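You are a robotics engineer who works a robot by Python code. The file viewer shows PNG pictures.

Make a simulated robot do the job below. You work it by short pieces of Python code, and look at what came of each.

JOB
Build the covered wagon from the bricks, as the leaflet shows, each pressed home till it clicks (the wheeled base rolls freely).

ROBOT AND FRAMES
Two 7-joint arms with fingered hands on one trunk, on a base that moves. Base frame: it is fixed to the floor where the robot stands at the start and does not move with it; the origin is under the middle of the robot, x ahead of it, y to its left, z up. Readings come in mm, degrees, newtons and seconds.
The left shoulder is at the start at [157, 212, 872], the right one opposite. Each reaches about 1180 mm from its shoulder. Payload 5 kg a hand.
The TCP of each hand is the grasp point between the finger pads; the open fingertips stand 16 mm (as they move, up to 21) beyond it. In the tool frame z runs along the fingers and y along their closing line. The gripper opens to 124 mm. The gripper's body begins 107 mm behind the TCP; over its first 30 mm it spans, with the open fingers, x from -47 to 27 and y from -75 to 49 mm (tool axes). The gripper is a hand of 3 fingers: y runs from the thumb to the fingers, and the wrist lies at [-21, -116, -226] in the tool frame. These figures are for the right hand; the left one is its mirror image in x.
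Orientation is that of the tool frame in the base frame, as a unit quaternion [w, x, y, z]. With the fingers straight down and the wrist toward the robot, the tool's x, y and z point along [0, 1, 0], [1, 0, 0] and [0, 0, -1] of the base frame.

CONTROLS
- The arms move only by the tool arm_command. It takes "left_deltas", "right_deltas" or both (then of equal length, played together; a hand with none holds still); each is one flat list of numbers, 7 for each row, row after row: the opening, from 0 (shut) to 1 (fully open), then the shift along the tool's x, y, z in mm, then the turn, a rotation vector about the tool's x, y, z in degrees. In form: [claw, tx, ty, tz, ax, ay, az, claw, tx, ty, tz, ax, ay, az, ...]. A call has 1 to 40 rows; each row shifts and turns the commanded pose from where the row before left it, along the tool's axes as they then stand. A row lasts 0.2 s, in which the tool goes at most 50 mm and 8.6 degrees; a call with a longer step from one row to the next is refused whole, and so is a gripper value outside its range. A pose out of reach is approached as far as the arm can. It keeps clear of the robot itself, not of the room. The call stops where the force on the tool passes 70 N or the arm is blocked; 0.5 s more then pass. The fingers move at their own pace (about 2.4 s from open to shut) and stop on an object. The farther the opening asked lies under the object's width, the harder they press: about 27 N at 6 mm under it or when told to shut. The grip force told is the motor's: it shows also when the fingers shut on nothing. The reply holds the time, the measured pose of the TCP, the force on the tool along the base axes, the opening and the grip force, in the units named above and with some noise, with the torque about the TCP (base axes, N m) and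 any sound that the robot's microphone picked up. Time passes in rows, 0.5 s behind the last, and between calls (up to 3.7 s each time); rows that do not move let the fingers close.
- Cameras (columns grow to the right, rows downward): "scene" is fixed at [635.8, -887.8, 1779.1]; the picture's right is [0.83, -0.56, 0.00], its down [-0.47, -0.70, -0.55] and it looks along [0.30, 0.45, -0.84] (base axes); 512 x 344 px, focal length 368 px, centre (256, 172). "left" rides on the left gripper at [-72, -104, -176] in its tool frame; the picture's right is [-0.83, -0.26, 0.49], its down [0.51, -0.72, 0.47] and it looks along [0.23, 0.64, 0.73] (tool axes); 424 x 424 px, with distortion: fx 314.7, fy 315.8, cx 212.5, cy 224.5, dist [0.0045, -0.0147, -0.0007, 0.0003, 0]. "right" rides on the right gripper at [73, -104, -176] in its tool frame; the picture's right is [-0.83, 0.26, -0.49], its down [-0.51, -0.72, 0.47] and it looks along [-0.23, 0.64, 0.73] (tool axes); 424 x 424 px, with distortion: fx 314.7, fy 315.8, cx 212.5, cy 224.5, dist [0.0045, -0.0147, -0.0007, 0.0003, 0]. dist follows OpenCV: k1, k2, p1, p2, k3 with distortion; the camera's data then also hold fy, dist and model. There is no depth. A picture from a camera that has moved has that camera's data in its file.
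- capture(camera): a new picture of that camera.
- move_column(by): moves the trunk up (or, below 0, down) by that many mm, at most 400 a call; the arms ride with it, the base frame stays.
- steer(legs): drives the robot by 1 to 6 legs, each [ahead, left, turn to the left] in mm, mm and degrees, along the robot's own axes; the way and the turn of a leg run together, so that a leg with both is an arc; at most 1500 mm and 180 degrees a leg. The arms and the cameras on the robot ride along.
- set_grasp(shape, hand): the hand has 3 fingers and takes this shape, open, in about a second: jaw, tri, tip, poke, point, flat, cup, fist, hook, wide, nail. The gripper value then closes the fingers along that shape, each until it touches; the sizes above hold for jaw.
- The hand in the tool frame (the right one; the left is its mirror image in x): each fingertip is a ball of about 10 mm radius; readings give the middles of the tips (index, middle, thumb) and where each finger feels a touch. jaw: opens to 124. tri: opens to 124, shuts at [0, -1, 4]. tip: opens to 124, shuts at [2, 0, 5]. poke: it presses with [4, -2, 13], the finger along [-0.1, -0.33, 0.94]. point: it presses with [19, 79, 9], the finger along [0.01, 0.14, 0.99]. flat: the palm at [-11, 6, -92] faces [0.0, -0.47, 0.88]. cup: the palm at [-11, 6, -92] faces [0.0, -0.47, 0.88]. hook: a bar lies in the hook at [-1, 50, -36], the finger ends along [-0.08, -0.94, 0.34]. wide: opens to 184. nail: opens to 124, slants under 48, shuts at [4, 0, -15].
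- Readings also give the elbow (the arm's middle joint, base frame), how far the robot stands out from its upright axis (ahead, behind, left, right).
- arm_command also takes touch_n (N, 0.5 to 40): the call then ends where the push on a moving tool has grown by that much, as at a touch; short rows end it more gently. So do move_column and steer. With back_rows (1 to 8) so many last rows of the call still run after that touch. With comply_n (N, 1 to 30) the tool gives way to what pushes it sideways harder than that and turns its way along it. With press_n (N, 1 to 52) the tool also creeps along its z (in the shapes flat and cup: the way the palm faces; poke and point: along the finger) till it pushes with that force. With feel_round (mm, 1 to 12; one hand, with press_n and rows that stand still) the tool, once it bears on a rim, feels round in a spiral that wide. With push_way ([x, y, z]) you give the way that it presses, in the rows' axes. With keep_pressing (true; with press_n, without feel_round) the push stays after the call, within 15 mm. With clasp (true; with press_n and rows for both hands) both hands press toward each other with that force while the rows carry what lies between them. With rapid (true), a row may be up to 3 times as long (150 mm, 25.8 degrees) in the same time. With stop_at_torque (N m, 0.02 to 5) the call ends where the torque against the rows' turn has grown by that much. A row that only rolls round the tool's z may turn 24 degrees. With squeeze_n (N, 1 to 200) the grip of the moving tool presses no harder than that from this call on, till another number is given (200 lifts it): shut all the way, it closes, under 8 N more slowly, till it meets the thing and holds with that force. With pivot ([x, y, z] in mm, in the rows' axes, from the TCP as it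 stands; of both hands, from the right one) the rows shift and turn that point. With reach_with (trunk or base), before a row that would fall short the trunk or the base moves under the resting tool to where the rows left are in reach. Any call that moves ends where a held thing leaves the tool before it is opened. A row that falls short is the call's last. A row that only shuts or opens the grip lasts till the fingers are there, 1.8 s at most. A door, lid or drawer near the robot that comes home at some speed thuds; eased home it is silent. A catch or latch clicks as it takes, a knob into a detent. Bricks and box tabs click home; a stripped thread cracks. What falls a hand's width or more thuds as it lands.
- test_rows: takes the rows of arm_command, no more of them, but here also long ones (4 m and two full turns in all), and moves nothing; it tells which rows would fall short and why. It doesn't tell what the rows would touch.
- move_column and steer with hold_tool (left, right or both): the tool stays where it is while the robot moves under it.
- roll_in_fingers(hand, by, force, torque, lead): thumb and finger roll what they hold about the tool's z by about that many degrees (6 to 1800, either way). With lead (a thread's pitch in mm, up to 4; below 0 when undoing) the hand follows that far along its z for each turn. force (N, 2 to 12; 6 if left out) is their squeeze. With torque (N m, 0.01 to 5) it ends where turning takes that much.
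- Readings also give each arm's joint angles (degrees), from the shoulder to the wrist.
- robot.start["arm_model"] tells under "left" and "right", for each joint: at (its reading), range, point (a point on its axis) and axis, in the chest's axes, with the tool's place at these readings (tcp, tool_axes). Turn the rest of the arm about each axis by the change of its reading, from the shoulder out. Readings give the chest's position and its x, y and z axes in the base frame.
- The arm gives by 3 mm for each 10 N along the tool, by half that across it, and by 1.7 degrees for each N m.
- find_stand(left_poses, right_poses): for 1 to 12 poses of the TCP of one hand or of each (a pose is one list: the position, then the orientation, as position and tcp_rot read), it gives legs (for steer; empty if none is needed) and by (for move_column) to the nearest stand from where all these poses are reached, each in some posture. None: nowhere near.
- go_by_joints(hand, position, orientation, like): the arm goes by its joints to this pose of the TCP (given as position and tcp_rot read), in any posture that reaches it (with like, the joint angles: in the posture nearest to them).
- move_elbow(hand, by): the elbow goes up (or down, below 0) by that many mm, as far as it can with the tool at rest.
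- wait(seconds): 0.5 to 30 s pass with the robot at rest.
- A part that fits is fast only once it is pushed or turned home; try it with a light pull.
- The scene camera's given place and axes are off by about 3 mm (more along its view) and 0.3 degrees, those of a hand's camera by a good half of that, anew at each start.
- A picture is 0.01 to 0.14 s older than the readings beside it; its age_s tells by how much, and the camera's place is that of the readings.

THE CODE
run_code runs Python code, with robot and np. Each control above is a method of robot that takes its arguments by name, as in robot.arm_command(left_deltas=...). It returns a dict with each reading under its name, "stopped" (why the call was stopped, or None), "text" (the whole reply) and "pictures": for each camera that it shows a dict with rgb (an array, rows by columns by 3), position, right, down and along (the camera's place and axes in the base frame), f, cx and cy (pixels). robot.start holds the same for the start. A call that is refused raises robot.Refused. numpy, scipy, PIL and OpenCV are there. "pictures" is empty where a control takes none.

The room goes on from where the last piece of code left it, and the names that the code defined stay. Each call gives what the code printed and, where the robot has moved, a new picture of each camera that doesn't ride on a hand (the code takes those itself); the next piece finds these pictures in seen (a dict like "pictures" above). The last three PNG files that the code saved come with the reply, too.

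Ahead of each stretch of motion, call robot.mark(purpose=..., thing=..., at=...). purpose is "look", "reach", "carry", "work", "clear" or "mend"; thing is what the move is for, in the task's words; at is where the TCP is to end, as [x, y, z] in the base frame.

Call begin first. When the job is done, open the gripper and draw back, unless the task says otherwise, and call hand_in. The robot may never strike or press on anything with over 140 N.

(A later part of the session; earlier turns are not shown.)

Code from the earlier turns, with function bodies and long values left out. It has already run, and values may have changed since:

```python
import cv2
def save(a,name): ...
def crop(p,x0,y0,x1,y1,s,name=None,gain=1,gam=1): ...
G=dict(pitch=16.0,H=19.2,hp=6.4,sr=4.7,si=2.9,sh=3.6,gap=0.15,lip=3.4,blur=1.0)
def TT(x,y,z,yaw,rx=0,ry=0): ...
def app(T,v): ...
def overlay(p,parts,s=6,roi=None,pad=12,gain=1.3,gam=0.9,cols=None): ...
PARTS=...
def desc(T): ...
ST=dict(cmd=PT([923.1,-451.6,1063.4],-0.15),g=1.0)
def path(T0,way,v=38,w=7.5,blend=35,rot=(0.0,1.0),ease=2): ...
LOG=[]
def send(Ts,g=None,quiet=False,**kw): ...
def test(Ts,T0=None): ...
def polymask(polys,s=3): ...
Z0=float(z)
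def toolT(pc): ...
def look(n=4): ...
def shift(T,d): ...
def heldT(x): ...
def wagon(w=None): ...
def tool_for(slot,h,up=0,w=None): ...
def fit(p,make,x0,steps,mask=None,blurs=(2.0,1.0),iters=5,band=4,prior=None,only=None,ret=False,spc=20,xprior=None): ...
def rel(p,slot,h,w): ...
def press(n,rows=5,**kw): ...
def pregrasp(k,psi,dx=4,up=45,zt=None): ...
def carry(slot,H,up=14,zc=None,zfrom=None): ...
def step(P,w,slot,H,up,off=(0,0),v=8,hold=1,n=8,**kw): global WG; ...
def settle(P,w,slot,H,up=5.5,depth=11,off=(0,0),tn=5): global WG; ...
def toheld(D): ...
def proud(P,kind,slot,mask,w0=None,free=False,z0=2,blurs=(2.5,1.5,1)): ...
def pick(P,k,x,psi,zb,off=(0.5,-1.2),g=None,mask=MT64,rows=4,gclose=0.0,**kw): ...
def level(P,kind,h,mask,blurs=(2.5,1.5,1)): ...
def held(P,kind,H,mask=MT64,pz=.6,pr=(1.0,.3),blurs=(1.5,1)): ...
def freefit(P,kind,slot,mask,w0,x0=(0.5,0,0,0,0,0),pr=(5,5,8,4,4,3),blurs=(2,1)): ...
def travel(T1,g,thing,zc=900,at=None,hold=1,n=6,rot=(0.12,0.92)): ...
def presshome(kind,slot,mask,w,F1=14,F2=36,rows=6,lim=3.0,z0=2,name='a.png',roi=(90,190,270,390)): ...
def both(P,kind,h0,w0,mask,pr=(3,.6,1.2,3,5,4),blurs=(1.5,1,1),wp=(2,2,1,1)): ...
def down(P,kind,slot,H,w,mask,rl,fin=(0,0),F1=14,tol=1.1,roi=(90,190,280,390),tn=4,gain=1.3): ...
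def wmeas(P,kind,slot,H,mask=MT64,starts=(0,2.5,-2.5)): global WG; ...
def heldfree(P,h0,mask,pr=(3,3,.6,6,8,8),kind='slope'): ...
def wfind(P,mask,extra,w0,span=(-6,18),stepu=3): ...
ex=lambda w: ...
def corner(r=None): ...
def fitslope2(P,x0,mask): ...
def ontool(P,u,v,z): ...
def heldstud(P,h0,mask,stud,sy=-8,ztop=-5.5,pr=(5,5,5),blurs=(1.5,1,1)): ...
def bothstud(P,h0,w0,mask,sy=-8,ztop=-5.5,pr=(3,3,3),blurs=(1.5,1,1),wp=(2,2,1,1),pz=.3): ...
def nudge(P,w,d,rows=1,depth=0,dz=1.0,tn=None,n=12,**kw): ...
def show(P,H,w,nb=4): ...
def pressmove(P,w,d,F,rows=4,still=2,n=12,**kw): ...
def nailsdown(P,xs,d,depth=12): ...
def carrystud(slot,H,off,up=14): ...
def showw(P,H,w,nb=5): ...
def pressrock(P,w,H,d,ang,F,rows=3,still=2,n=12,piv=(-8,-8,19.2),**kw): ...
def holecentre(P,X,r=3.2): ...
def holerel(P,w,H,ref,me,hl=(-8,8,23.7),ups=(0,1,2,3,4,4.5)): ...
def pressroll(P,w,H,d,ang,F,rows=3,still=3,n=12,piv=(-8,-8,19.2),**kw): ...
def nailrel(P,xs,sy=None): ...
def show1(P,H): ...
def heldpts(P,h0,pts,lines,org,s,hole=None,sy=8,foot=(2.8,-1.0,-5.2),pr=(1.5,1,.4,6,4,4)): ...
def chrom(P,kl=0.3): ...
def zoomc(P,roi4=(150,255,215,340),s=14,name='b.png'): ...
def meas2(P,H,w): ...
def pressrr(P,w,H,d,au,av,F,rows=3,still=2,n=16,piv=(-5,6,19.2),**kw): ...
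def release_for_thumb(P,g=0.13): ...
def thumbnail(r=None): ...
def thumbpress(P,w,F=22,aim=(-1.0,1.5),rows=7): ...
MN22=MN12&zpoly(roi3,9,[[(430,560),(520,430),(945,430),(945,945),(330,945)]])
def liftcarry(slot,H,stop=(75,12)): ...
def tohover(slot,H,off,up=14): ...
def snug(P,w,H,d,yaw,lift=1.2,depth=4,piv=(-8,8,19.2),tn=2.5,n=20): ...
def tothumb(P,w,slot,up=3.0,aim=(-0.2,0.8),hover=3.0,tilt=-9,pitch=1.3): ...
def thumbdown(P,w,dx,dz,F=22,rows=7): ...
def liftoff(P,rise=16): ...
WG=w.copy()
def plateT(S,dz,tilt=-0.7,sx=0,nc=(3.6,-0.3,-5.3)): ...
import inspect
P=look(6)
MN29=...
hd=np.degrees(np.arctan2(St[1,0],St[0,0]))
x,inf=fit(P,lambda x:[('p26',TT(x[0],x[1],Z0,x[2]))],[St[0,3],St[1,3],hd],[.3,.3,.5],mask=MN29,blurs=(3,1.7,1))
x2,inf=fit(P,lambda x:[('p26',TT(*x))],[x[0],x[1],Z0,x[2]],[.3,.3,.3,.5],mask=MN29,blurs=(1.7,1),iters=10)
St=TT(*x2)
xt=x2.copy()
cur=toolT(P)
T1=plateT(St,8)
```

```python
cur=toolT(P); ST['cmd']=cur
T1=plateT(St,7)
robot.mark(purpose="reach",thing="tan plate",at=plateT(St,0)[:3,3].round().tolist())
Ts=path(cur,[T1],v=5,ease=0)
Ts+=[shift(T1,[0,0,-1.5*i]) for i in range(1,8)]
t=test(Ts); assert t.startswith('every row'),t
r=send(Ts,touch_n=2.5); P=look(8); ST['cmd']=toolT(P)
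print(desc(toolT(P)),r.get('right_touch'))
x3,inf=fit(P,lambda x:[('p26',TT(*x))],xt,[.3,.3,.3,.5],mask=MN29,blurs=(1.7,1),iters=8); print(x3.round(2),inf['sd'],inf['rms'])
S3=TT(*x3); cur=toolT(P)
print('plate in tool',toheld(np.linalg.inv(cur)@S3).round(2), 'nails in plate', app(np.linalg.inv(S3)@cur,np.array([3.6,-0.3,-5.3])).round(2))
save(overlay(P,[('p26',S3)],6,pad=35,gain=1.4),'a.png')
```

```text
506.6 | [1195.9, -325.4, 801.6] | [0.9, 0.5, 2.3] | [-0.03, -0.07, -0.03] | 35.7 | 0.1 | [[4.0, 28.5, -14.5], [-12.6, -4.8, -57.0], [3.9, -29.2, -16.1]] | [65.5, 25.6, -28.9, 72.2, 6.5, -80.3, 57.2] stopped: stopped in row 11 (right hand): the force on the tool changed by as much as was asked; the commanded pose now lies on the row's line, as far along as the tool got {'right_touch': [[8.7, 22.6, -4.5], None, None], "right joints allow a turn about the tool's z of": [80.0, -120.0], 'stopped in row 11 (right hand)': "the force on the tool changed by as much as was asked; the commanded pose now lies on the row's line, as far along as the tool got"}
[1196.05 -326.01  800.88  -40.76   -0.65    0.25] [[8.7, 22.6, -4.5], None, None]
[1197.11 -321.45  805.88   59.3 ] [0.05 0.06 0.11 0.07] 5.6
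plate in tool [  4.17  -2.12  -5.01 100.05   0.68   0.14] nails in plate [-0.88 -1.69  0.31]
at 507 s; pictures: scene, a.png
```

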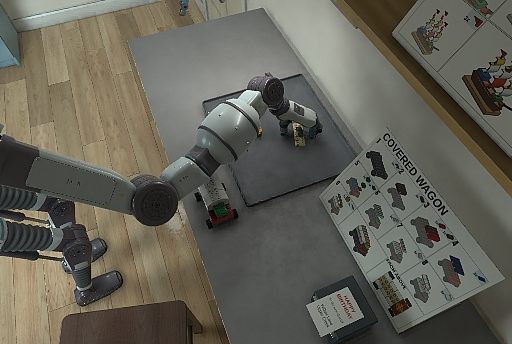

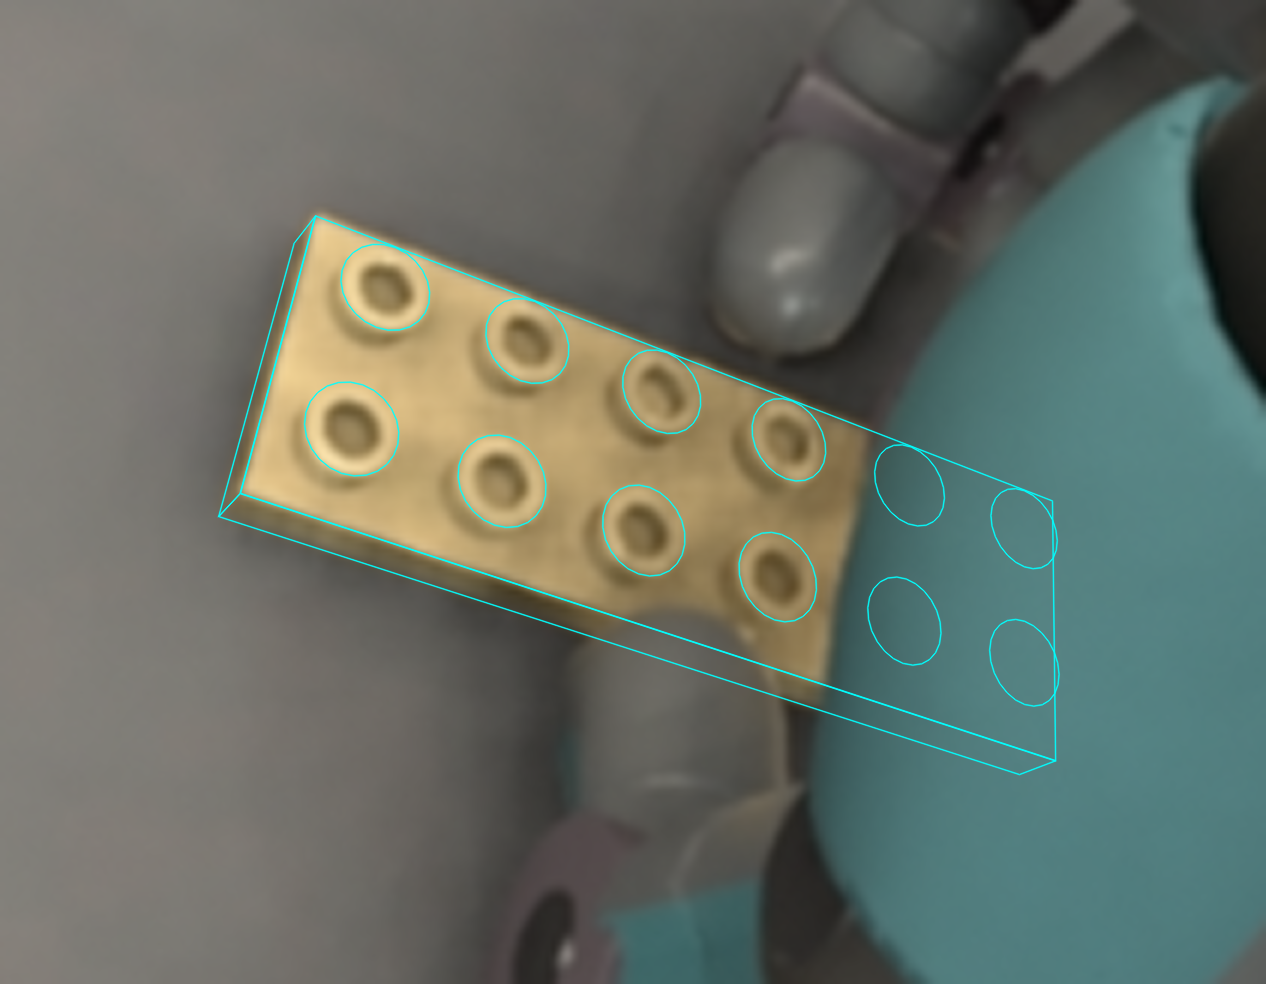

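```python
print(len(LOG))
for i,r in enumerate(LOG):
    ft=r.get('right_fingertips')
    if ft and ft[0][2]<-8 and (55<i<85 or i>len(LOG)-22): print(i,r['clock'],r['right_position'],r['right_contact_force'],r['right_grip_width'],r['right_finger_force'],ft[0],ft[2],r.get('right_touch'),r.get('heard'),(r['stopped'] or '')[:20])
```

```text
263
60 134.0 [1065.6, -449.9, 852.9] [-0.9, 0.2, -0.1] 42.2 0.1 [3.1, 31.5, -15.2] [3.8, -31.1, -16.5] None None 
61 135.3 [1065.0, -449.5, 805.8] [-0.1, -0.9, -0.3] 42.2 0.0 [3.1, 31.5, -15.2] [3.8, -31.1, -16.5] None None 
62 136.5 [1066.0, -449.0, 801.0] [0.6, 0.3, -0.2] 42.2 0.0 [3.1, 31.5, -15.2] [3.8, -31.1, -16.5] None None 
63 137.5 [1065.6, -449.9, 800.2] [1.3, -1.7, 3.7] 42.7 0.2 [3.1, 31.5, -15.2] [3.8, -31.1, -16.5] None None 
64 139.8 [1064.0, -448.3, 799.5] [-1.5, -0.3, 2.8] 22.2 4.9 [5.0, 18.9, -15.1] [2.5, -23.0, -16.6] [[-1.1, 14.1, -7.4], None, [3.7, -17.9, -11.1]] None 
65 144.1 [839.2, -371.1, 865.5] [-0.1, 0.1, 0.2] 14.7 5.1 [5.6, 16.2, -14.5] [2.9, -20.0, -17.0] [[0.7, 9.6, -5.8], None, [2.8, -17.1, -9.3]] None 
66 145.4 [837.8, -370.1, 860.3] [0.7, 0.7, -0.3] 14.7 5.3 [5.6, 16.2, -14.5] [2.9, -20.0, -17.0] [[0.6, 10.2, -5.9], None, [3.0, -16.4, -8.1]] None 
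67 146.9 [838.7, -370.9, 855.3] [0.2, 0.0, 0.7] 14.8 5.1 [5.6, 16.2, -14.5] [3.2, -21.1, -16.6] [[1.0, 9.9, -5.8], None, [3.4, -16.5, -8.9]] None stopped in row 5 (ri
68 147.9 [838.9, -370.3, 853.5] [-1.8, 0.3, 14.3] 16.7 4.6 [5.8, 15.0, -15.3] [3.2, -21.1, -16.6] [[2.1, 8.8, -8.2], None, [3.6, -16.9, -9.7]] None 
69 149.3 [839.9, -367.7, 857.3] [0.6, -0.5, -1.0] 14.7 4.9 [6.0, 15.6, -14.0] [3.2, -20.3, -17.3] [[0.5, 10.0, -6.6], None, [2.9, -17.7, -8.5]] None 
70 150.6 [838.6, -368.9, 853.2] [-0.4, 0.2, -0.9] 14.6 4.5 [6.0, 15.6, -14.0] [3.2, -20.3, -17.3] [[0.5, 10.2, -5.6], None, [2.9, -16.6, -9.4]] None stopped in row 4 (ri
71 152.1 [839.9, -368.0, 852.2] [0.0, 0.8, 14.7] 16.4 4.8 [6.3, 15.8, -14.6] [2.8, -21.1, -17.6] [[1.5, 10.5, -6.9], None, [1.9, -15.9, -11.0]] None 
72 153.6 [839.7, -367.4, 848.0] [-1.5, 0.0, 36.5] 20.1 4.5 [6.4, 16.4, -15.6] [3.2, -20.0, -19.2] [[3.5, 9.8, -8.8], None, [1.8, -16.0, -12.3]] click 
73 155.3 [838.1, -370.1, 851.2] [0.7, -0.3, 0.0] 39.4 0.0 [3.9, 28.2, -14.0] [2.3, -32.4, -16.6] [None, None, [0.9, -27.0, -7.6]] None 
74 158.0 [1034.6, -301.1, 862.9] [0.5, 4.0, 12.8] 41.8 0.1 [4.2, 31.7, -13.5] [0.9, -30.1, -16.8] [None, None, [-1.2, -27.0, -6.9]] None 
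242 465.1 [822.3, -427.6, 888.4] [-7.3, 1.1, 24.8] 28.5 0.0 [3.2, 23.2, -15.1] [2.4, -23.0, -18.7] [None, None, [-2.0, -15.2, -10.0]] click 
243 466.6 [823.0, -429.2, 910.2] [-0.2, 0.0, 0.6] 30.0 0.1 [3.2, 23.2, -15.1] [3.1, -26.1, -14.6] None None 
244 470.1 [1268.8, -388.0, 838.4] [0.9, -0.4, 0.1] 7.0 0.0 [5.9, 12.6, -14.2] [2.7, -13.5, -17.3] None None 
245 471.3 [1270.1, -384.0, 825.8] [-0.8, 0.6, -0.2] 7.0 0.0 [5.9, 12.6, -14.2] [2.7, -13.5, -17.3] None None 
246 473.3 [1269.3, -383.8, 819.2] [-0.1, 0.6, 1.1] 7.1 0.2 [5.9, 12.6, -14.2] [2.2, -14.5, -15.9] [None, None, [-3.0, -7.1, -6.3]] None stopped in row 7 (ri
247 475.1 [1269.2, -384.1, 819.4] [-0.2, -0.4, 3.8] 2.5 10.7 [6.4, 11.4, -14.1] [1.6, -12.5, -15.8] [[3.9, 5.4, -5.8], None, [1.2, -4.4, -6.7]] None 
248 476.9 [1241.3, -372.2, 879.6] [-0.1, 0.6, -0.7] 2.5 11.1 [6.4, 11.4, -14.1] [1.6, -12.5, -15.8] [[2.7, 3.9, -6.2], None, [2.1, -4.7, -7.0]] None 
249 478.6 [1172.7, -370.8, 878.2] [-0.2, 1.0, 0.2] 2.5 11.0 [6.4, 11.4, -14.1] [1.6, -12.5, -15.8] [[2.7, 3.2, -6.2], None, [2.0, -5.1, -6.7]] None 
250 482.0 [816.3, -357.8, 906.9] [-0.8, 0.4, -0.2] 2.5 11.0 [6.4, 11.4, -14.1] [2.3, -11.9, -16.4] [[2.1, 2.9, -6.0], None, [1.3, -4.5, -7.6]] None 
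251 483.1 [821.4, -362.5, 900.7] [0.3, -1.2, -0.9] 2.5 10.9 [6.4, 11.4, -14.1] [2.3, -11.9, -16.4] [[1.9, 4.9, -6.9], None, [1.9, -5.8, -7.1]] None 
252 485.6 [821.8, -364.1, 894.4] [0.4, -0.2, 0.5] 2.2 11.2 [6.4, 11.4, -14.1] [2.3, -11.9, -16.4] [[2.4, 3.8, -5.8], None, [2.4, -4.5, -6.1]] None stopped in row 10 (r
253 488.2 [833.6, -364.5, 900.5] [0.6, 1.0, 0.2] 26.2 0.0 [5.2, 24.3, -14.1] [3.2, -23.8, -15.7] None None 
254 488.7 [832.2, -366.5, 898.1] [-0.5, 0.4, 0.5] 26.2 0.0 [5.2, 24.3, -14.1] [3.2, -23.8, -15.7] None None 
255 490.6 [832.8, -363.2, 895.1] [-3.9, 0.8, 24.8] 27.6 0.1 [5.2, 24.3, -14.1] [3.3, -22.7, -18.0] [None, None, [-2.4, -16.9, -8.2]] None 
256 493.3 [830.0, -364.1, 885.7] [-6.9, 0.3, 17.0] 34.9 0.1 [4.4, 26.1, -13.2] [2.0, -28.0, -19.5] [[-2.2, 18.8, -6.0], None, [10.2, -20.1, -10.2]] None 
257 496.4 [831.6, -366.7, 898.5] [-0.4, -0.7, -0.2] 27.2 0.0 [3.4, 22.9, -15.2] [1.9, -25.0, -16.0] None None 
258 497.3 [835.3, -370.8, 897.7] [-0.5, 0.0, -0.1] 27.2 0.1 [3.4, 22.9, -15.2] [2.7, -24.9, -16.0] None None 
259 499.2 [834.1, -366.9, 889.7] [-7.1, 1.0, 28.1] 28.4 0.0 [3.4, 22.9, -15.2] [2.7, -22.6, -19.1] [None, None, [8.7, -19.8, -10.1]] click 
260 500.5 [835.3, -368.0, 907.5] [1.1, 0.2, -0.3] 29.5 0.1 [3.4, 22.9, -15.2] [2.8, -26.4, -15.7] None None 
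261 503.8 [1197.8, -326.2, 823.3] [0.3, -0.5, 0.2] 36.3 0.0 [4.0, 28.5, -14.5] [3.9, -29.2, -16.1] None None 
262 506.6 [1195.9, -325.4, 801.6] [0.9, 0.5, 2.3] 35.7 0.1 [4.0, 28.5, -14.5] [3.9, -29.2, -16.1] [[8.7, 22.6, -4.5], None, None] None stopped in row 11 (r
at 507 s; pictures: none, as the robot has not moved
```

```python
for i,r in enumerate(LOG):
    ft=r.get('right_fingertips')
    if ft and (75<=i<128): print(i,r['clock'],r['right_position'],r['right_contact_force'],r['right_grip_width'],r['right_finger_force'],ft[0],ft[2],r.get('right_touch'),r.get('heard'),(r['stopped'] or '')[:12])
```

```text
75 159.1 [1034.0, -297.0, 880.6] [1.6, 10.3, 44.2] 107.4 0.1 [0.0, 69.7, 3.2] [0.1, -57.9, 4.9] [None, None, [-1.3, -61.2, 12.1]] None 
76 162.1 [1033.5, -303.3, 883.0] [-0.1, -1.1, -0.8] 103.7 5.1 [0.3, 51.0, 5.6] [-0.5, -61.4, 5.1] None None 
77 165.8 [991.2, -434.6, 891.4] [-0.2, -0.3, 0.0] 84.2 0.1 [-0.4, 51.0, 5.1] [-0.2, -52.6, 4.4] None None 
78 167.9 [983.6, -443.4, 860.6] [-0.1, 0.2, -0.6] 80.1 0.1 [0.5, 49.1, 5.0] [0.0, -49.0, 4.1] None None 
79 170.1 [984.0, -442.3, 858.9] [0.1, 0.4, 0.0] 53.4 27.1 [-0.5, 36.8, 5.0] [0.5, -39.3, 2.9] [[0.2, 31.0, 3.9], None, [0.5, -33.0, 2.8]] None 
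80 172.0 [985.4, -438.4, 900.1] [-0.3, 0.3, -1.4] 53.5 26.8 [-0.5, 36.8, 5.0] [0.5, -39.3, 2.9] [[0.5, 31.0, 4.9], None, [-0.4, -33.2, 3.3]] None 
81 174.2 [826.5, -396.8, 854.0] [-0.6, -0.5, -0.6] 53.5 27.4 [-0.5, 36.8, 5.0] [0.5, -39.3, 2.9] [[-0.1, 30.8, 5.6], None, [-0.4, -33.2, 2.7]] None 
82 175.8 [828.0, -396.6, 845.0] [0.1, -0.6, -0.1] 53.2 27.3 [-0.5, 36.8, 5.0] [0.5, -39.3, 2.9] [[-0.1, 31.8, 5.1], None, [0.2, -33.3, 2.8]] None stopped in r
83 177.1 [828.4, -396.7, 844.9] [0.4, -0.3, 0.5] 76.6 0.0 [0.0, 48.2, 4.3] [0.0, -49.3, 3.0] None None 
84 181.0 [1027.2, -369.3, 856.2] [0.1, 0.0, -0.6] 74.6 0.1 [0.4, 46.9, 4.9] [-0.3, -48.0, 3.0] None None 
85 182.2 [1026.1, -370.3, 823.5] [0.2, -0.4, 0.5] 66.1 0.0 [0.3, 43.2, 5.1] [0.3, -43.9, 4.0] None None 
86 183.4 [1024.5, -370.5, 821.8] [0.7, -0.1, 1.5] 65.9 0.1 [0.3, 43.2, 5.1] [0.3, -43.9, 4.0] None None 
87 185.3 [1025.0, -371.1, 822.9] [0.2, -1.3, 3.6] 34.7 24.1 [1.1, 29.4, 6.2] [0.0, -29.3, 4.3] [[-4.7, 31.2, 15.3], None, [-3.3, -30.0, 12.0]] None 
88 186.7 [1025.1, -369.7, 834.6] [-0.1, -0.3, -0.1] 30.5 27.1 [4.6, 26.6, 6.3] [-0.8, -29.7, 4.4] [[-2.8, 29.9, 15.5], None, [-7.9, -32.0, 13.3]] None 
89 188.3 [1026.0, -369.5, 856.1] [0.0, -0.4, -0.6] 34.2 10.6 [0.9, 28.1, 4.8] [0.2, -29.6, 4.2] [[-5.8, 29.9, 14.0], None, [-6.2, -32.0, 12.6]] None 
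90 191.8 [831.2, -381.5, 883.3] [-0.5, -1.8, 0.2] 34.5 9.9 [0.9, 28.1, 4.8] [0.2, -29.6, 4.2] [[-5.0, 30.1, 15.1], None, [-7.0, -32.1, 13.9]] None 
91 192.7 [831.9, -384.3, 875.2] [0.2, 0.5, 0.5] 34.5 10.0 [0.9, 28.1, 4.8] [0.2, -29.6, 4.2] [[-5.3, 30.1, 14.9], None, [-7.2, -32.3, 13.9]] None 
92 194.0 [831.0, -381.5, 875.3] [0.5, -1.0, 0.0] 34.5 9.6 [0.9, 28.1, 4.8] [0.2, -29.6, 4.2] [[-5.7, 30.0, 14.8], None, [-6.9, -31.7, 14.5]] None stopped in r
93 195.0 [829.2, -380.0, 872.1] [-0.2, 0.1, 13.0] 34.4 10.0 [0.9, 28.1, 4.8] [0.2, -29.6, 4.2] [[-4.1, 28.8, 13.8], None, [-5.0, -31.6, 14.5]] None 
94 196.4 [831.0, -380.7, 869.5] [0.2, 0.1, 34.9] 35.4 10.1 [1.9, 26.8, 5.1] [0.0, -31.1, 3.7] [[-3.3, 28.8, 12.8], None, [-4.4, -31.6, 12.0]] click 
95 198.1 [830.8, -381.9, 869.9] [0.5, 0.0, 0.2] 71.1 0.1 [-0.1, 45.4, 6.4] [-0.1, -46.4, 2.9] None None 
96 201.8 [1181.7, -143.3, 854.8] [0.4, 0.0, 0.5] 70.1 0.1 [0.7, 45.6, 5.0] [-0.1, -46.4, 2.9] None None 
97 203.0 [1179.0, -142.7, 821.6] [-0.7, 1.2, -0.1] 65.8 0.1 [0.7, 42.9, 4.8] [-0.5, -43.7, 3.1] None None 
98 204.2 [1179.1, -142.2, 820.9] [-0.5, 0.3, 1.8] 66.0 0.0 [0.7, 42.9, 4.8] [-0.5, -43.7, 3.1] None None 
99 206.1 [1178.4, -141.3, 821.6] [-1.0, 1.3, 6.0] 43.1 4.2 [1.2, 31.8, 4.9] [-0.1, -28.6, 2.4] [None, None, [-2.1, -29.2, 11.5]] None 
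100 208.0 [1180.0, -144.7, 844.6] [0.0, -0.5, -0.4] 41.4 9.8 [1.2, 31.8, 4.9] [-0.1, -28.6, 2.4] [[-5.9, 32.0, 14.0], None, [-6.3, -29.7, 13.4]] None 
101 211.9 [823.1, -413.0, 882.6] [-0.3, 0.4, -0.3] 40.5 9.8 [1.1, 31.5, 4.5] [-0.1, -28.6, 2.4] [[-6.9, 32.6, 14.8], None, [-7.0, -30.4, 14.0]] None 
102 212.9 [824.0, -414.7, 874.6] [-0.6, 0.4, 0.5] 40.5 10.0 [1.1, 31.5, 4.5] [-0.1, -28.6, 2.4] [[-7.5, 33.1, 14.5], None, [-7.1, -30.1, 13.2]] None 
103 214.3 [824.4, -413.8, 874.5] [0.5, 0.1, -0.9] 40.5 10.1 [1.1, 31.5, 4.5] [-0.1, -28.6, 2.4] [[-6.0, 32.1, 14.1], None, [-7.6, -29.8, 14.7]] None stopped in r
104 214.8 [821.4, -414.3, 874.2] [1.0, -0.2, 0.4] 40.5 9.7 [1.1, 31.5, 4.5] [0.4, -29.2, 4.1] [[-5.6, 33.3, 14.4], None, [-8.3, -30.3, 14.6]] None 
105 216.1 [822.2, -415.1, 871.6] [0.0, 0.6, 13.7] 40.7 9.8 [1.1, 31.5, 4.5] [0.4, -29.2, 4.1] [[-2.6, 31.7, 12.9], None, [-5.7, -30.1, 13.6]] None 
106 217.6 [822.8, -413.0, 868.6] [-0.6, 0.5, 34.9] 42.1 9.8 [1.2, 31.0, 3.6] [0.1, -29.5, 3.3] [[-2.7, 32.1, 12.2], None, [-3.0, -29.9, 12.7]] click 
107 219.3 [821.4, -415.2, 870.5] [-0.1, 0.2, -0.2] 68.8 0.1 [0.2, 45.5, 4.8] [-0.1, -45.7, 3.2] None None 
108 222.3 [1141.1, -428.1, 855.4] [-0.2, 0.8, 0.5] 37.8 0.1 [1.6, 28.5, 4.8] [-0.8, -30.8, 4.1] None None 
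109 223.5 [1137.2, -432.2, 822.5] [-0.7, -0.4, 2.3] 27.5 5.3 [1.9, 19.6, 3.5] [-0.3, -20.6, 2.2] [[2.3, 14.5, 11.4], None, [-0.7, -14.9, 9.0]] None 
110 225.0 [1138.0, -430.7, 824.6] [-0.1, 0.2, 5.6] 20.4 1.4 [1.6, 18.7, 4.5] [-0.8, -20.2, 2.8] [[2.5, 15.3, 11.7], None, [-0.9, -13.0, 10.3]] None 
111 226.5 [1137.9, -430.7, 825.1] [-1.0, 0.0, 6.0] 19.4 5.2 [4.1, 15.4, 4.4] [-0.1, -19.5, 2.7] [[3.3, 16.3, 11.7], None, [-1.5, -13.0, 9.0]] None 
112 230.6 [1137.5, -429.9, 822.3] [-1.7, -0.3, 7.4] 31.2 0.1 [2.1, 24.8, 4.7] [0.3, -25.9, 3.8] None None 
113 232.7 [1138.9, -431.2, 823.3] [0.9, -0.5, 5.2] 4.3 14.1 [4.1, 13.2, 6.4] [1.0, -14.2, 3.6] [[-2.5, 15.7, 14.4], None, [-3.8, -14.3, 11.1]] None 
114 234.3 [1138.1, -431.8, 848.3] [0.6, 0.0, 0.6] 2.4 4.2 [4.2, 12.4, 5.9] [-0.4, -14.8, 3.4] [[-3.7, 14.0, 16.6], None, [-5.6, -16.4, 13.1]] None 
115 237.5 [819.4, -450.0, 890.5] [0.7, -0.4, 1.1] 4.0 9.6 [2.8, 11.1, 5.7] [-1.2, -15.2, 4.4] [[-3.8, 12.9, 15.0], None, [-7.7, -18.3, 15.7]] None 
116 238.7 [818.2, -451.0, 877.4] [0.3, -0.9, 0.1] 4.0 10.1 [2.8, 11.1, 5.7] [-1.2, -15.2, 4.4] [[-3.5, 12.2, 15.3], None, [-8.2, -17.6, 15.2]] None 
117 240.3 [820.3, -450.2, 874.4] [-1.1, 0.3, 0.0] 4.0 10.2 [2.8, 11.1, 5.7] [0.4, -14.4, 3.9] [[-3.9, 12.7, 16.0], None, [-5.9, -17.9, 14.6]] None stopped in r
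118 241.3 [819.8, -448.9, 872.6] [-0.4, 0.6, 13.8] 4.0 10.3 [2.8, 11.1, 5.7] [0.4, -14.4, 3.9] [[-2.6, 12.9, 14.9], None, [-5.1, -18.2, 15.7]] None 
119 242.5 [821.5, -447.9, 871.8] [-0.3, -0.1, 26.9] 4.2 9.9 [2.8, 11.1, 5.7] [0.2, -16.3, 3.4] [[-1.7, 13.0, 14.7], None, [-1.1, -18.8, 14.9]] click 
120 243.9 [822.5, -448.1, 871.1] [-0.8, 0.6, 0.4] 4.1 9.6 [2.8, 11.1, 5.7] [0.2, -16.3, 3.4] [[-3.2, 11.8, 15.3], None, [-5.8, -18.3, 15.1]] None 
121 245.7 [819.5, -447.4, 881.3] [0.4, 0.5, 0.1] 23.8 0.0 [2.0, 21.6, 5.7] [0.8, -23.6, 3.1] None None 
122 249.1 [1201.9, -237.0, 860.3] [-0.1, 0.8, -0.2] 39.5 0.1 [0.5, 29.9, 4.8] [0.1, -30.6, 3.8] None None 
123 250.3 [1202.4, -230.8, 822.7] [0.7, -0.5, 0.6] 38.4 0.0 [0.7, 28.8, 5.0] [-0.4, -30.0, 3.2] None None 
124 251.9 [1202.3, -230.7, 822.7] [0.2, 0.4, 0.1] 24.7 27.4 [2.1, 21.8, 4.7] [-0.6, -24.9, 3.1] [[1.8, 13.9, 5.7], None, [0.2, -16.7, 3.1]] None 
125 255.8 [818.9, -442.6, 886.4] [0.1, -0.2, -0.8] 24.6 27.1 [2.1, 21.8, 4.7] [1.2, -25.3, 3.2] [[2.4, 14.0, 5.1], None, [1.1, -17.4, 2.9]] None 
126 256.6 [818.1, -442.1, 883.0] [-0.3, 0.3, -0.7] 24.6 27.0 [2.1, 21.8, 4.7] [1.2, -25.3, 3.2] [[1.8, 14.4, 5.1], None, [1.0, -17.3, 3.7]] None 
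127 258.3 [820.1, -444.1, 879.0] [0.0, 0.3, 0.2] 24.4 27.2 [2.1, 21.8, 4.7] [1.2, -25.3, 3.2] [[2.2, 15.2, 5.0], None, [0.8, -16.3, 2.6]] None stopped in r
at 507 s; pictures: none, as the robot has not moved
```

```python
xt=x3.copy(); St=TT(*xt); h0=toheld(np.linalg.inv(toolT(P))@St)
ST['g']=0.0
r=press(2.5,1,squeeze_n=8); P=look(10); ST['cmd']=toolT(P)
print(desc(toolT(P)))
save(crop(P,100,190,290,380,6,gain=1.4),'a.png')
```

```text
508.3 | [1195.7, -325.3, 801.5] | [-0.2, -0.1, 3.5] | [0.04, -0.02, 0.03] | 26.3 | 7.8 | [[4.9, 21.0, -14.4], [-12.5, -3.7, -68.1], [3.7, -25.6, -16.8]] | [65.5, 25.6, -28.9, 72.1, 6.6, -80.2, 57.1] stopped: None {'right_touch': [[0.0, 16.2, -7.2], None, [5.2, -17.1, -10.1]], "right joints allow a turn about the tool's z of": [80.0, -120.0]}
[1195.9  -325.84  800.77  -40.69   -0.6     0.26]
at 508 s; pictures: scene, a.png
```

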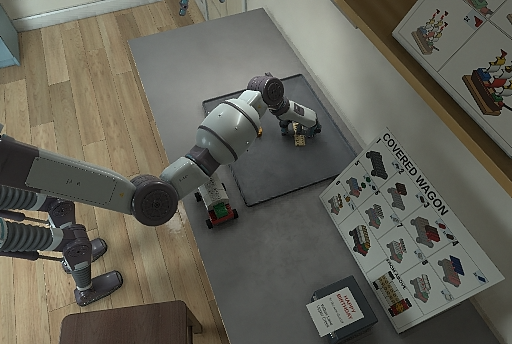

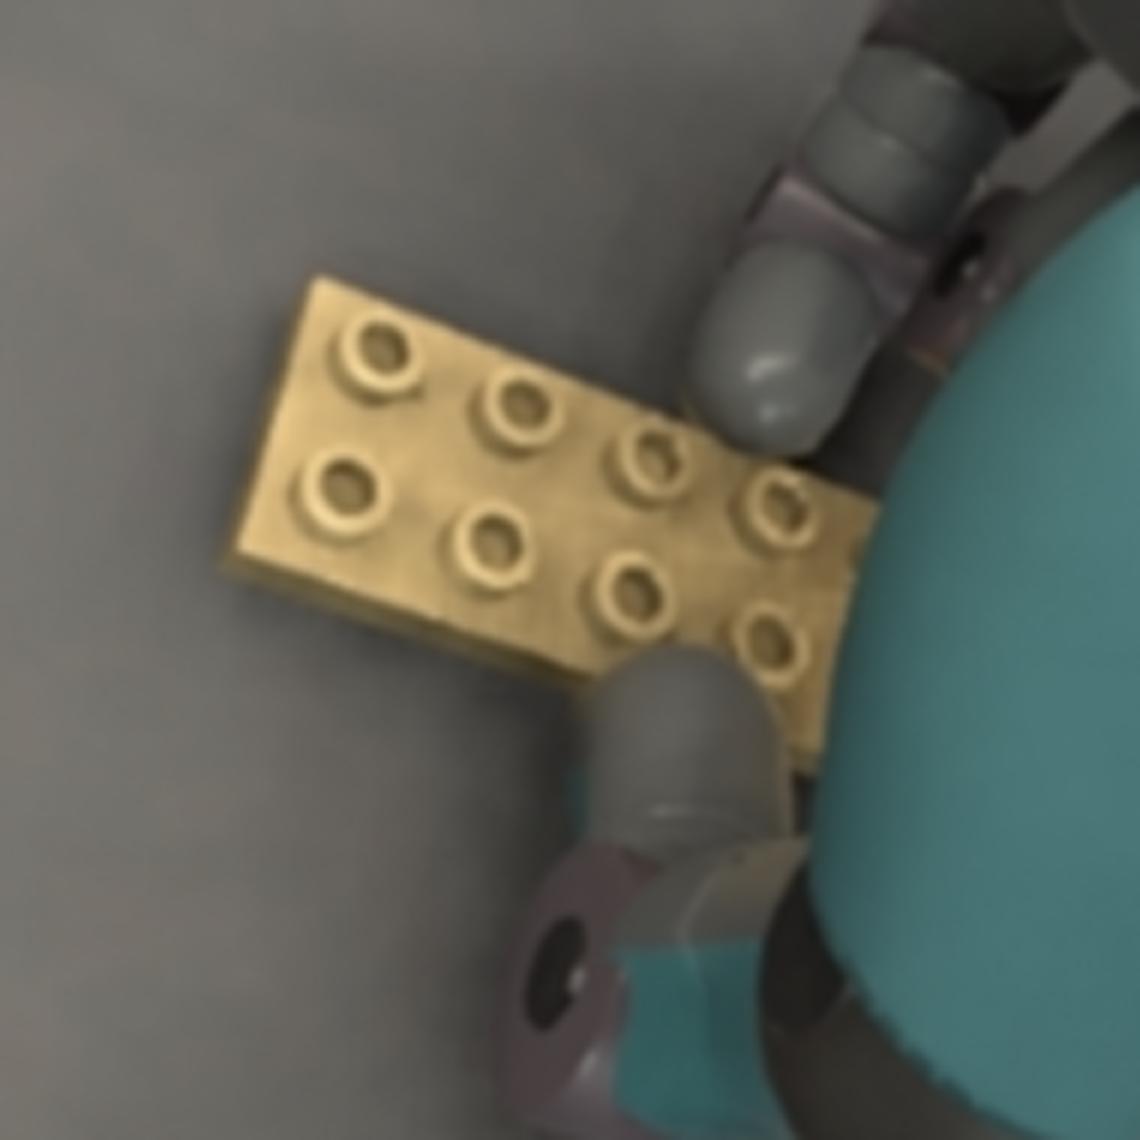

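```python
MN26=polymask([[(640,745),(690,640),(770,490),(870,385),(960,375),(1272,480),(1272,1272),(520,1272),(520,1090),(560,1000),(580,930),(600,895),(640,880),(680,900),(705,945),(715,860),(728,800),(715,795),(685,808),(645,790)]])
h1=heldfree(P,h0,MN26,pr=(3,3,.6,3,2,2),kind='p26')
slot=TT(-16,0,70.4,180)
robot.mark(purpose="carry",thing="tan plate",at=tool_for(slot,h1)[:3,3].round().tolist())
c=toolT(P); ST['cmd']=c
Ts=[shift(c,[0,0,z]) for z in (3,9,17,25,31)]
r=send(Ts); P=look(14)
h2=heldfree(P,h1,MN26,pr=(3,3,1.5,4,5,5),kind='p26')
save(overlay(P,[('p26',toolT(P)@heldT(h2))],6,roi=(100,190,290,380),gain=1.4),'a.png')
```

```text
held [ 4.13 -1.14 -4.82 98.98  0.12  0.49] [0.06 0.11 0.12 0.12 0.23 0.2 ] 5.4 row [ -3.6   0.1 -24.1]
509.7 | [1196.1, -325.7, 831.0] | [-0.2, 0.3, 0.0] | [0.01, -0.02, -0.01] | 24.7 | 7.9 | [[4.9, 21.0, -14.4], [-11.8, -3.7, -71.3], [3.0, -25.0, -16.5]] | [66.6, 26.0, -28.1, 74.3, 7.1, -83.3, 56.1] stopped: None {'right_touch': [[-1.0, 14.9, -7.2], None, [-0.2, -17.1, -6.1]], "right joints allow a turn about the tool's z of": [80.0, -120.0]}
held [ 4.1  -0.81 -2.3  93.11 -1.    3.73] [0.06 0.13 0.15 0.12 0.29 0.22] 5.8 row [ -2.6  -0.8 -22. ]
at 510 s; pictures: scene, a.png
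```

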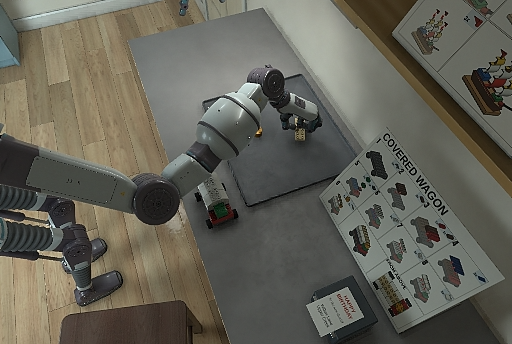

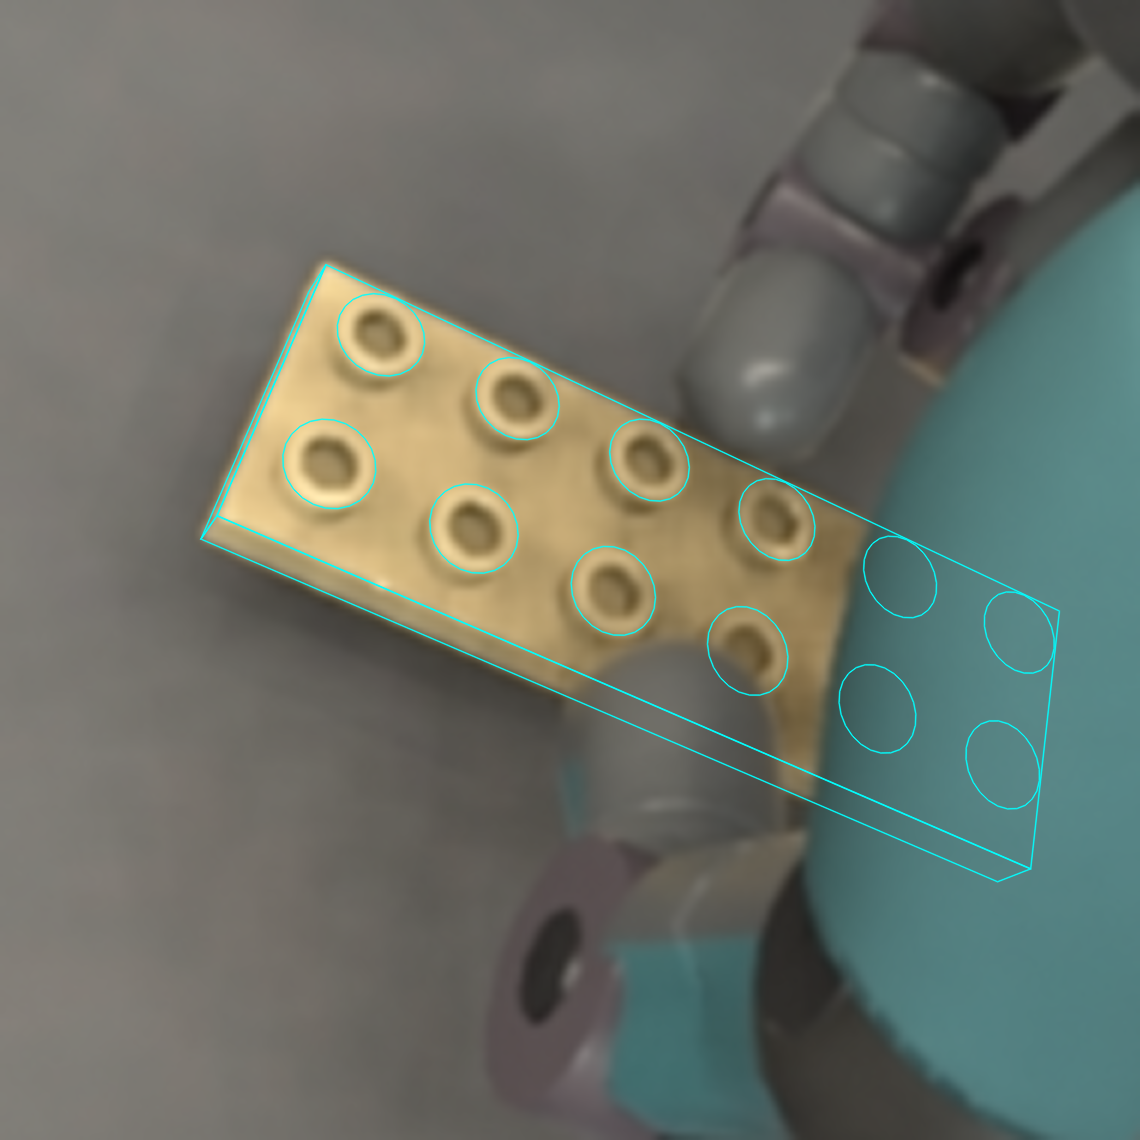

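```python
H=h2.copy(); print(WG)
ST['cmd']=toolT(P)
T1=tool_for(slot,H,17); p0=ST['cmd'][:3,3]; p1=T1[:3,3]; zc=p1[2]+20
d=(p1-p0)[:2]; L=np.linalg.norm(d); q=p0[:2]+d/L*110; q2=p1[:2]-d/L*40
Ts=path(ST['cmd'],[[q[0],q[1],zc-25],[q2[0],q2[1],zc],T1],blend=40,rot=(0.0,0.85),v=30,w=6,ease=3)
t=test(Ts); print(t); assert t.startswith('every row'),t
print(len(Ts),desc(T1)); r=send(Ts+[Ts[-1]]); P=look(16); print(desc(toolT(P)))
h3=heldfree(P,H,MN26,pr=(3,3,1.0,4,4,4),kind='p26')
save(overlay(P,wagon(WG)+[('p26',toolT(P)@heldT(h3))],4,roi=(40,140,320,424),gain=1.2),'a.png')
save(crop(P,40,140,320,424,4,gain=1.2),'b.png')
```

```text
[ 826.47766362 -399.74444275  827.60840907  -99.56327463]
every row is in reach
right fingertips at the last pose, as now bent (base frame): [[852.0, -389.0, 925.0], [824.0, -404.0, 982.0], [806.0, -381.0, 928.0]]
17 [ 829.02 -387.98  912.43  -12.63    1.2     3.68]
513.5 | [828.2, -387.2, 911.5] | [-0.1, 1.4, 0.6] | [0.02, 0.0, 0.01] | 24.6 | 8.1 | [[5.9, 20.6, -14.5], [-11.8, -3.7, -71.3], [3.0, -25.0, -16.5]] | [11.4, 56.0, 11.6, 131.7, 41.2, -79.7, 42.0] stopped: None {'right_touch': [[-0.4, 15.2, -6.7], None, [-1.4, -17.0, -5.8]], "right joints allow a turn about the tool's z of": [110.0, -230.0]}
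[ 827.48 -387.07  911.47  -12.61    1.39    3.93]
held [ 3.86 -0.82 -1.99 92.94 -1.11  6.65] [0.09 0.1  0.15 0.16 0.25 0.28] 11.3 row [ -1.9  -0.9 -22. ]
at 513 s; pictures: scene, a.png, b.png
```

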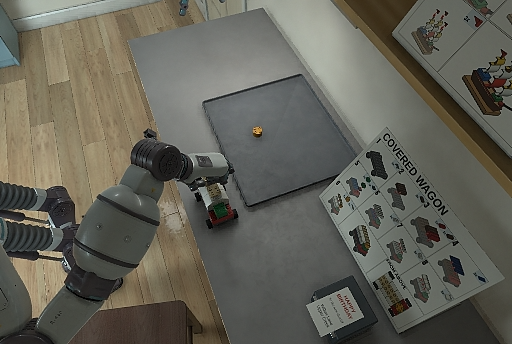

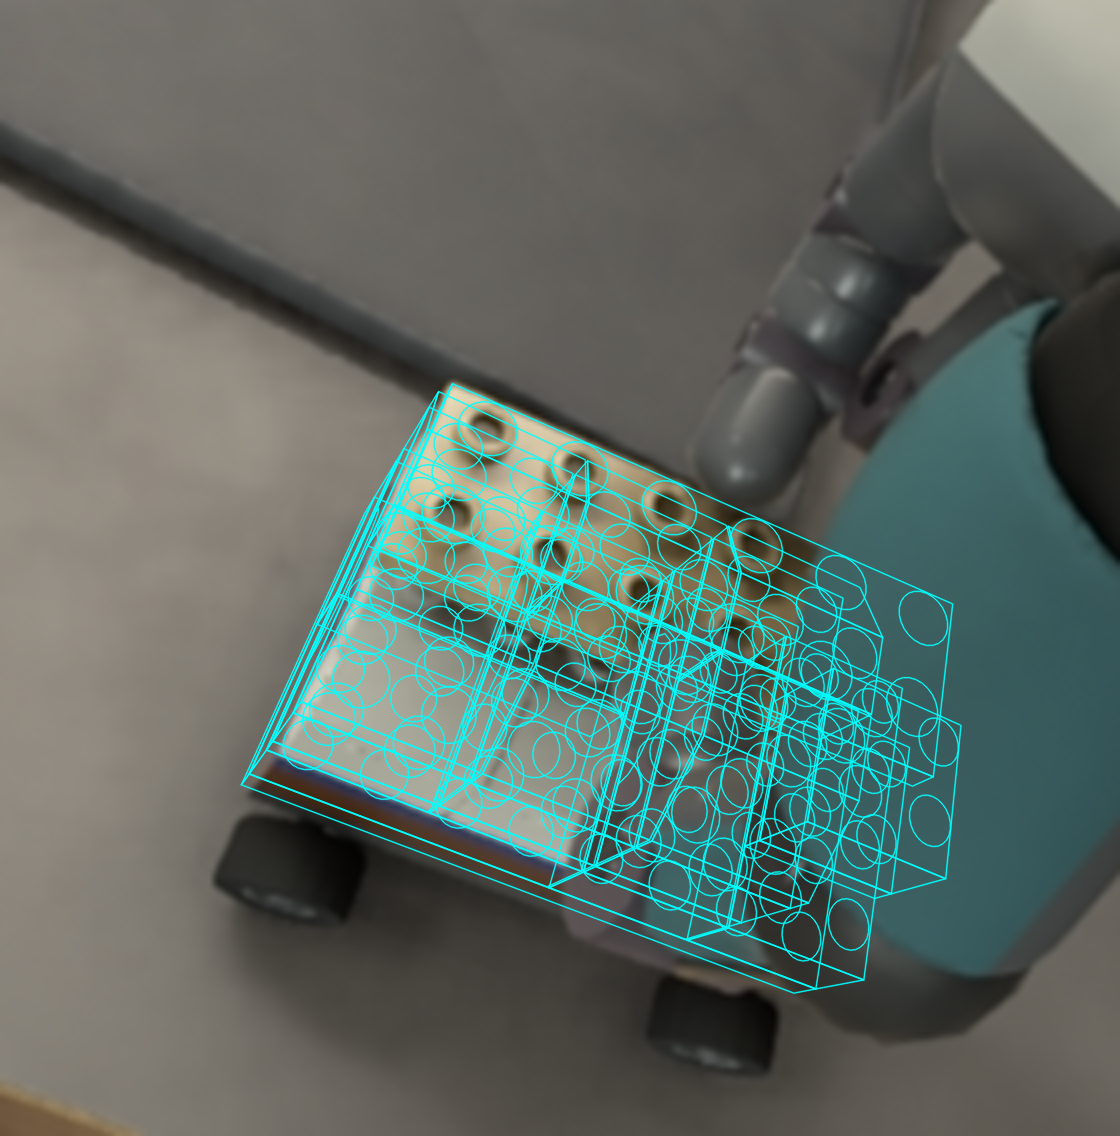

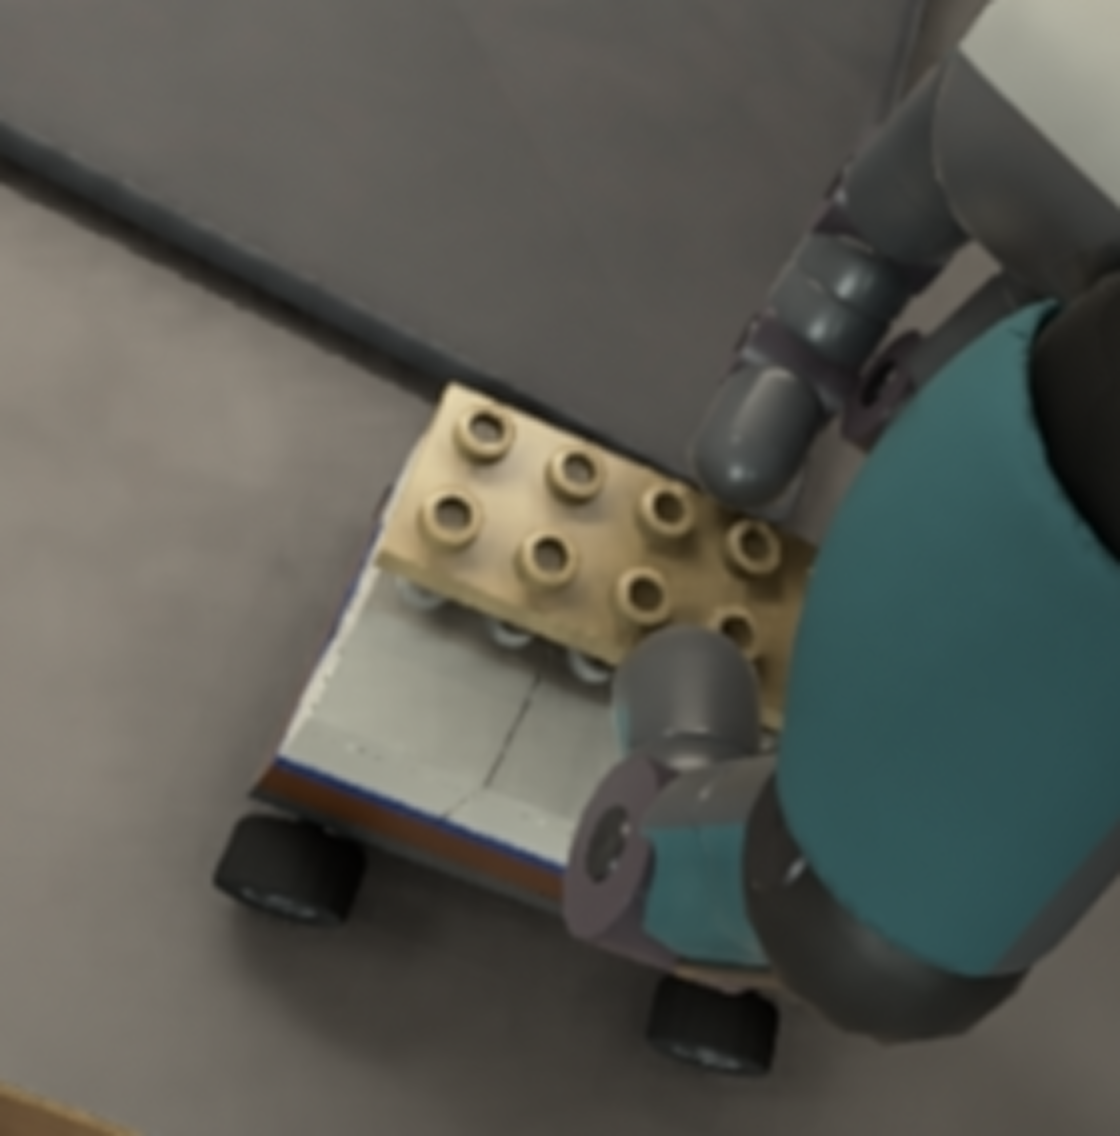

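```python
MN26=polymask([[(640,745),(690,640),(770,490),(870,385),(960,375),(1272,480),(1272,1272),(760,1272),(700,1190),(600,1160),(535,1135),(530,1060),(565,1000),(570,940),(595,895),(640,880),(680,900),(700,945),(712,860),(728,800),(715,800),(685,810),(645,790)]])
def ridge(w): return [(k,T) for k,T in wagon(w) if k=='slope']
w=wfind(P,MN26,lambda w1:[('p26',toolT(P)@heldT(h3))],WG,span=(-3,3))
H,w=both(P,'p26',h3,w,MN26,pr=(2,1,1,3,3,4))
save(overlay(P,ridge(w)+[('p26',toolT(P)@heldT(H))],6,roi=(85,215,255,375),gain=1.2,cols=[(0,255,255)]*6+[(255,0,255)]),'a.png')
```

```text
[(3.4, [824.8, -401.5]), (3.6, [824.7, -401.4]), (5.8, [824.3, -400.1])]
wagon [ 824.74 -401.37  826.22  -99.53] held [ 3.66 -0.35 -1.41 92.91 -1.66  6.93] [0.06 0.1  0.15 0.13 0.17 0.23] 7.7 rel [-2.12  0.22 16.52  0.46 -2.93 -0.2 ]
at 513 s; pictures: a.png
```

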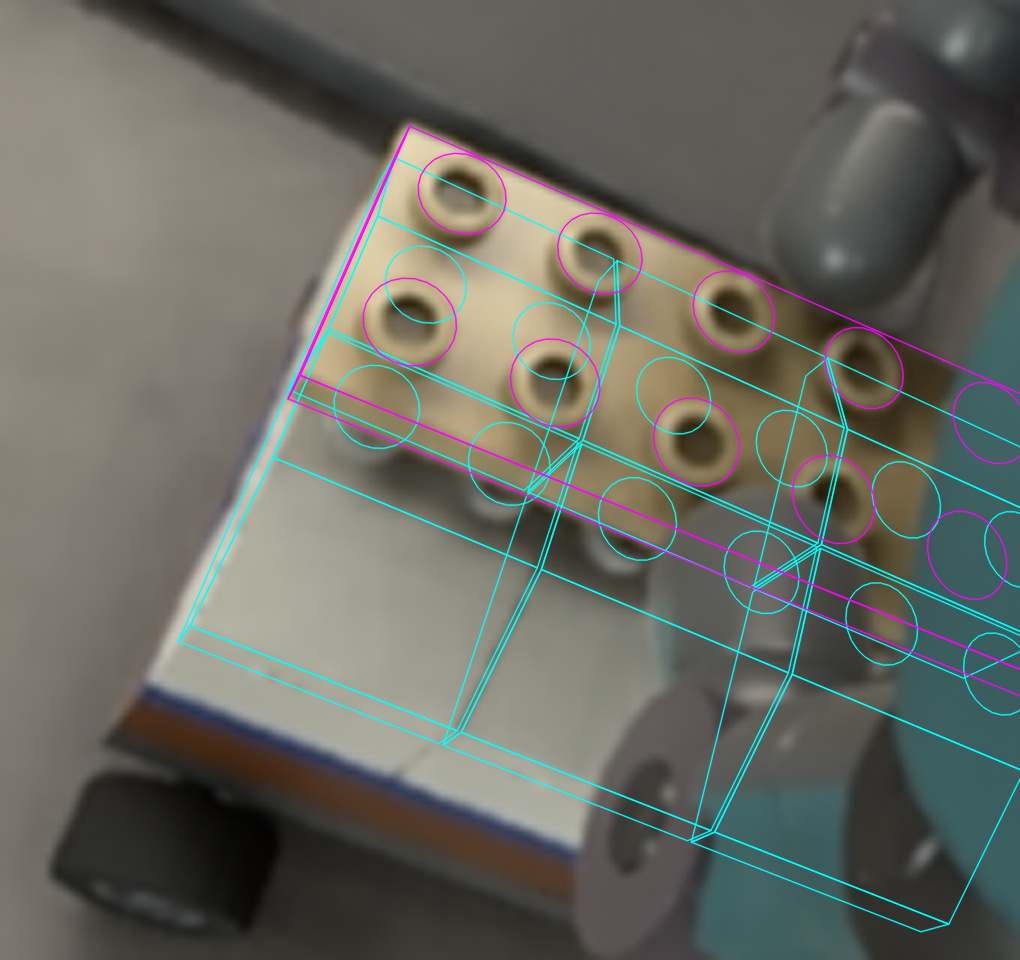

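```python
def Hlev(H,pitch):
    D=heldT(H); H2=H.copy(); H2[5]=pitch; D2=heldT(H2); pv=np.array([-4.5,0,4.7,1]); D2[:3,3]+=(D@pv-D2@pv)[:3]; return toheld(D2)
Hc=Hlev(H,5.5); print(Hc.round(2))
P=step(P,w,slot,Hc,8.0,v=5,n=20)
H,w=both(P,'p26',H,w,MN26,pr=(2,.6,1,3,3,4))
save(overlay(P,ridge(w)+[('p26',toolT(P)@heldT(H))],6,roi=(85,215,255,375),gain=1.2,cols=[(0,255,255)]*6+[(255,0,255)]),'a.png')
save(crop(P,85,215,255,375,6,gain=1.3),'b.png')
```

```text
[ 3.78 -0.36 -1.51 92.83 -1.66  5.5 ]
514.3 | [828.0, -390.0, 903.4] | [0.3, 0.3, 0.3] | [0.01, -0.01, 0.0] | 24.6 | 7.9 | [[5.9, 20.6, -14.5], [-11.8, -3.7, -71.3], [3.0, -25.0, -16.5]] | [10.5, 55.3, 12.4, 130.5, 42.4, -78.3, 41.0] stopped: None {'right_touch': [[-0.9, 15.7, -6.8], None, [-2.1, -17.0, -5.9]], "right joints allow a turn about the tool's z of": [50.0, -220.0]}
wagon [ 825.44 -401.41  825.8   -99.5 ] held [ 3.48 -0.17 -1.16 92.93 -1.81  7.34] [0.06 0.1  0.15 0.13 0.19 0.23] 7.6 rel [ 1.23  0.24 10.26  0.11 -1.95 -0.15]
at 514 s; pictures: scene, a.png, b.png
```

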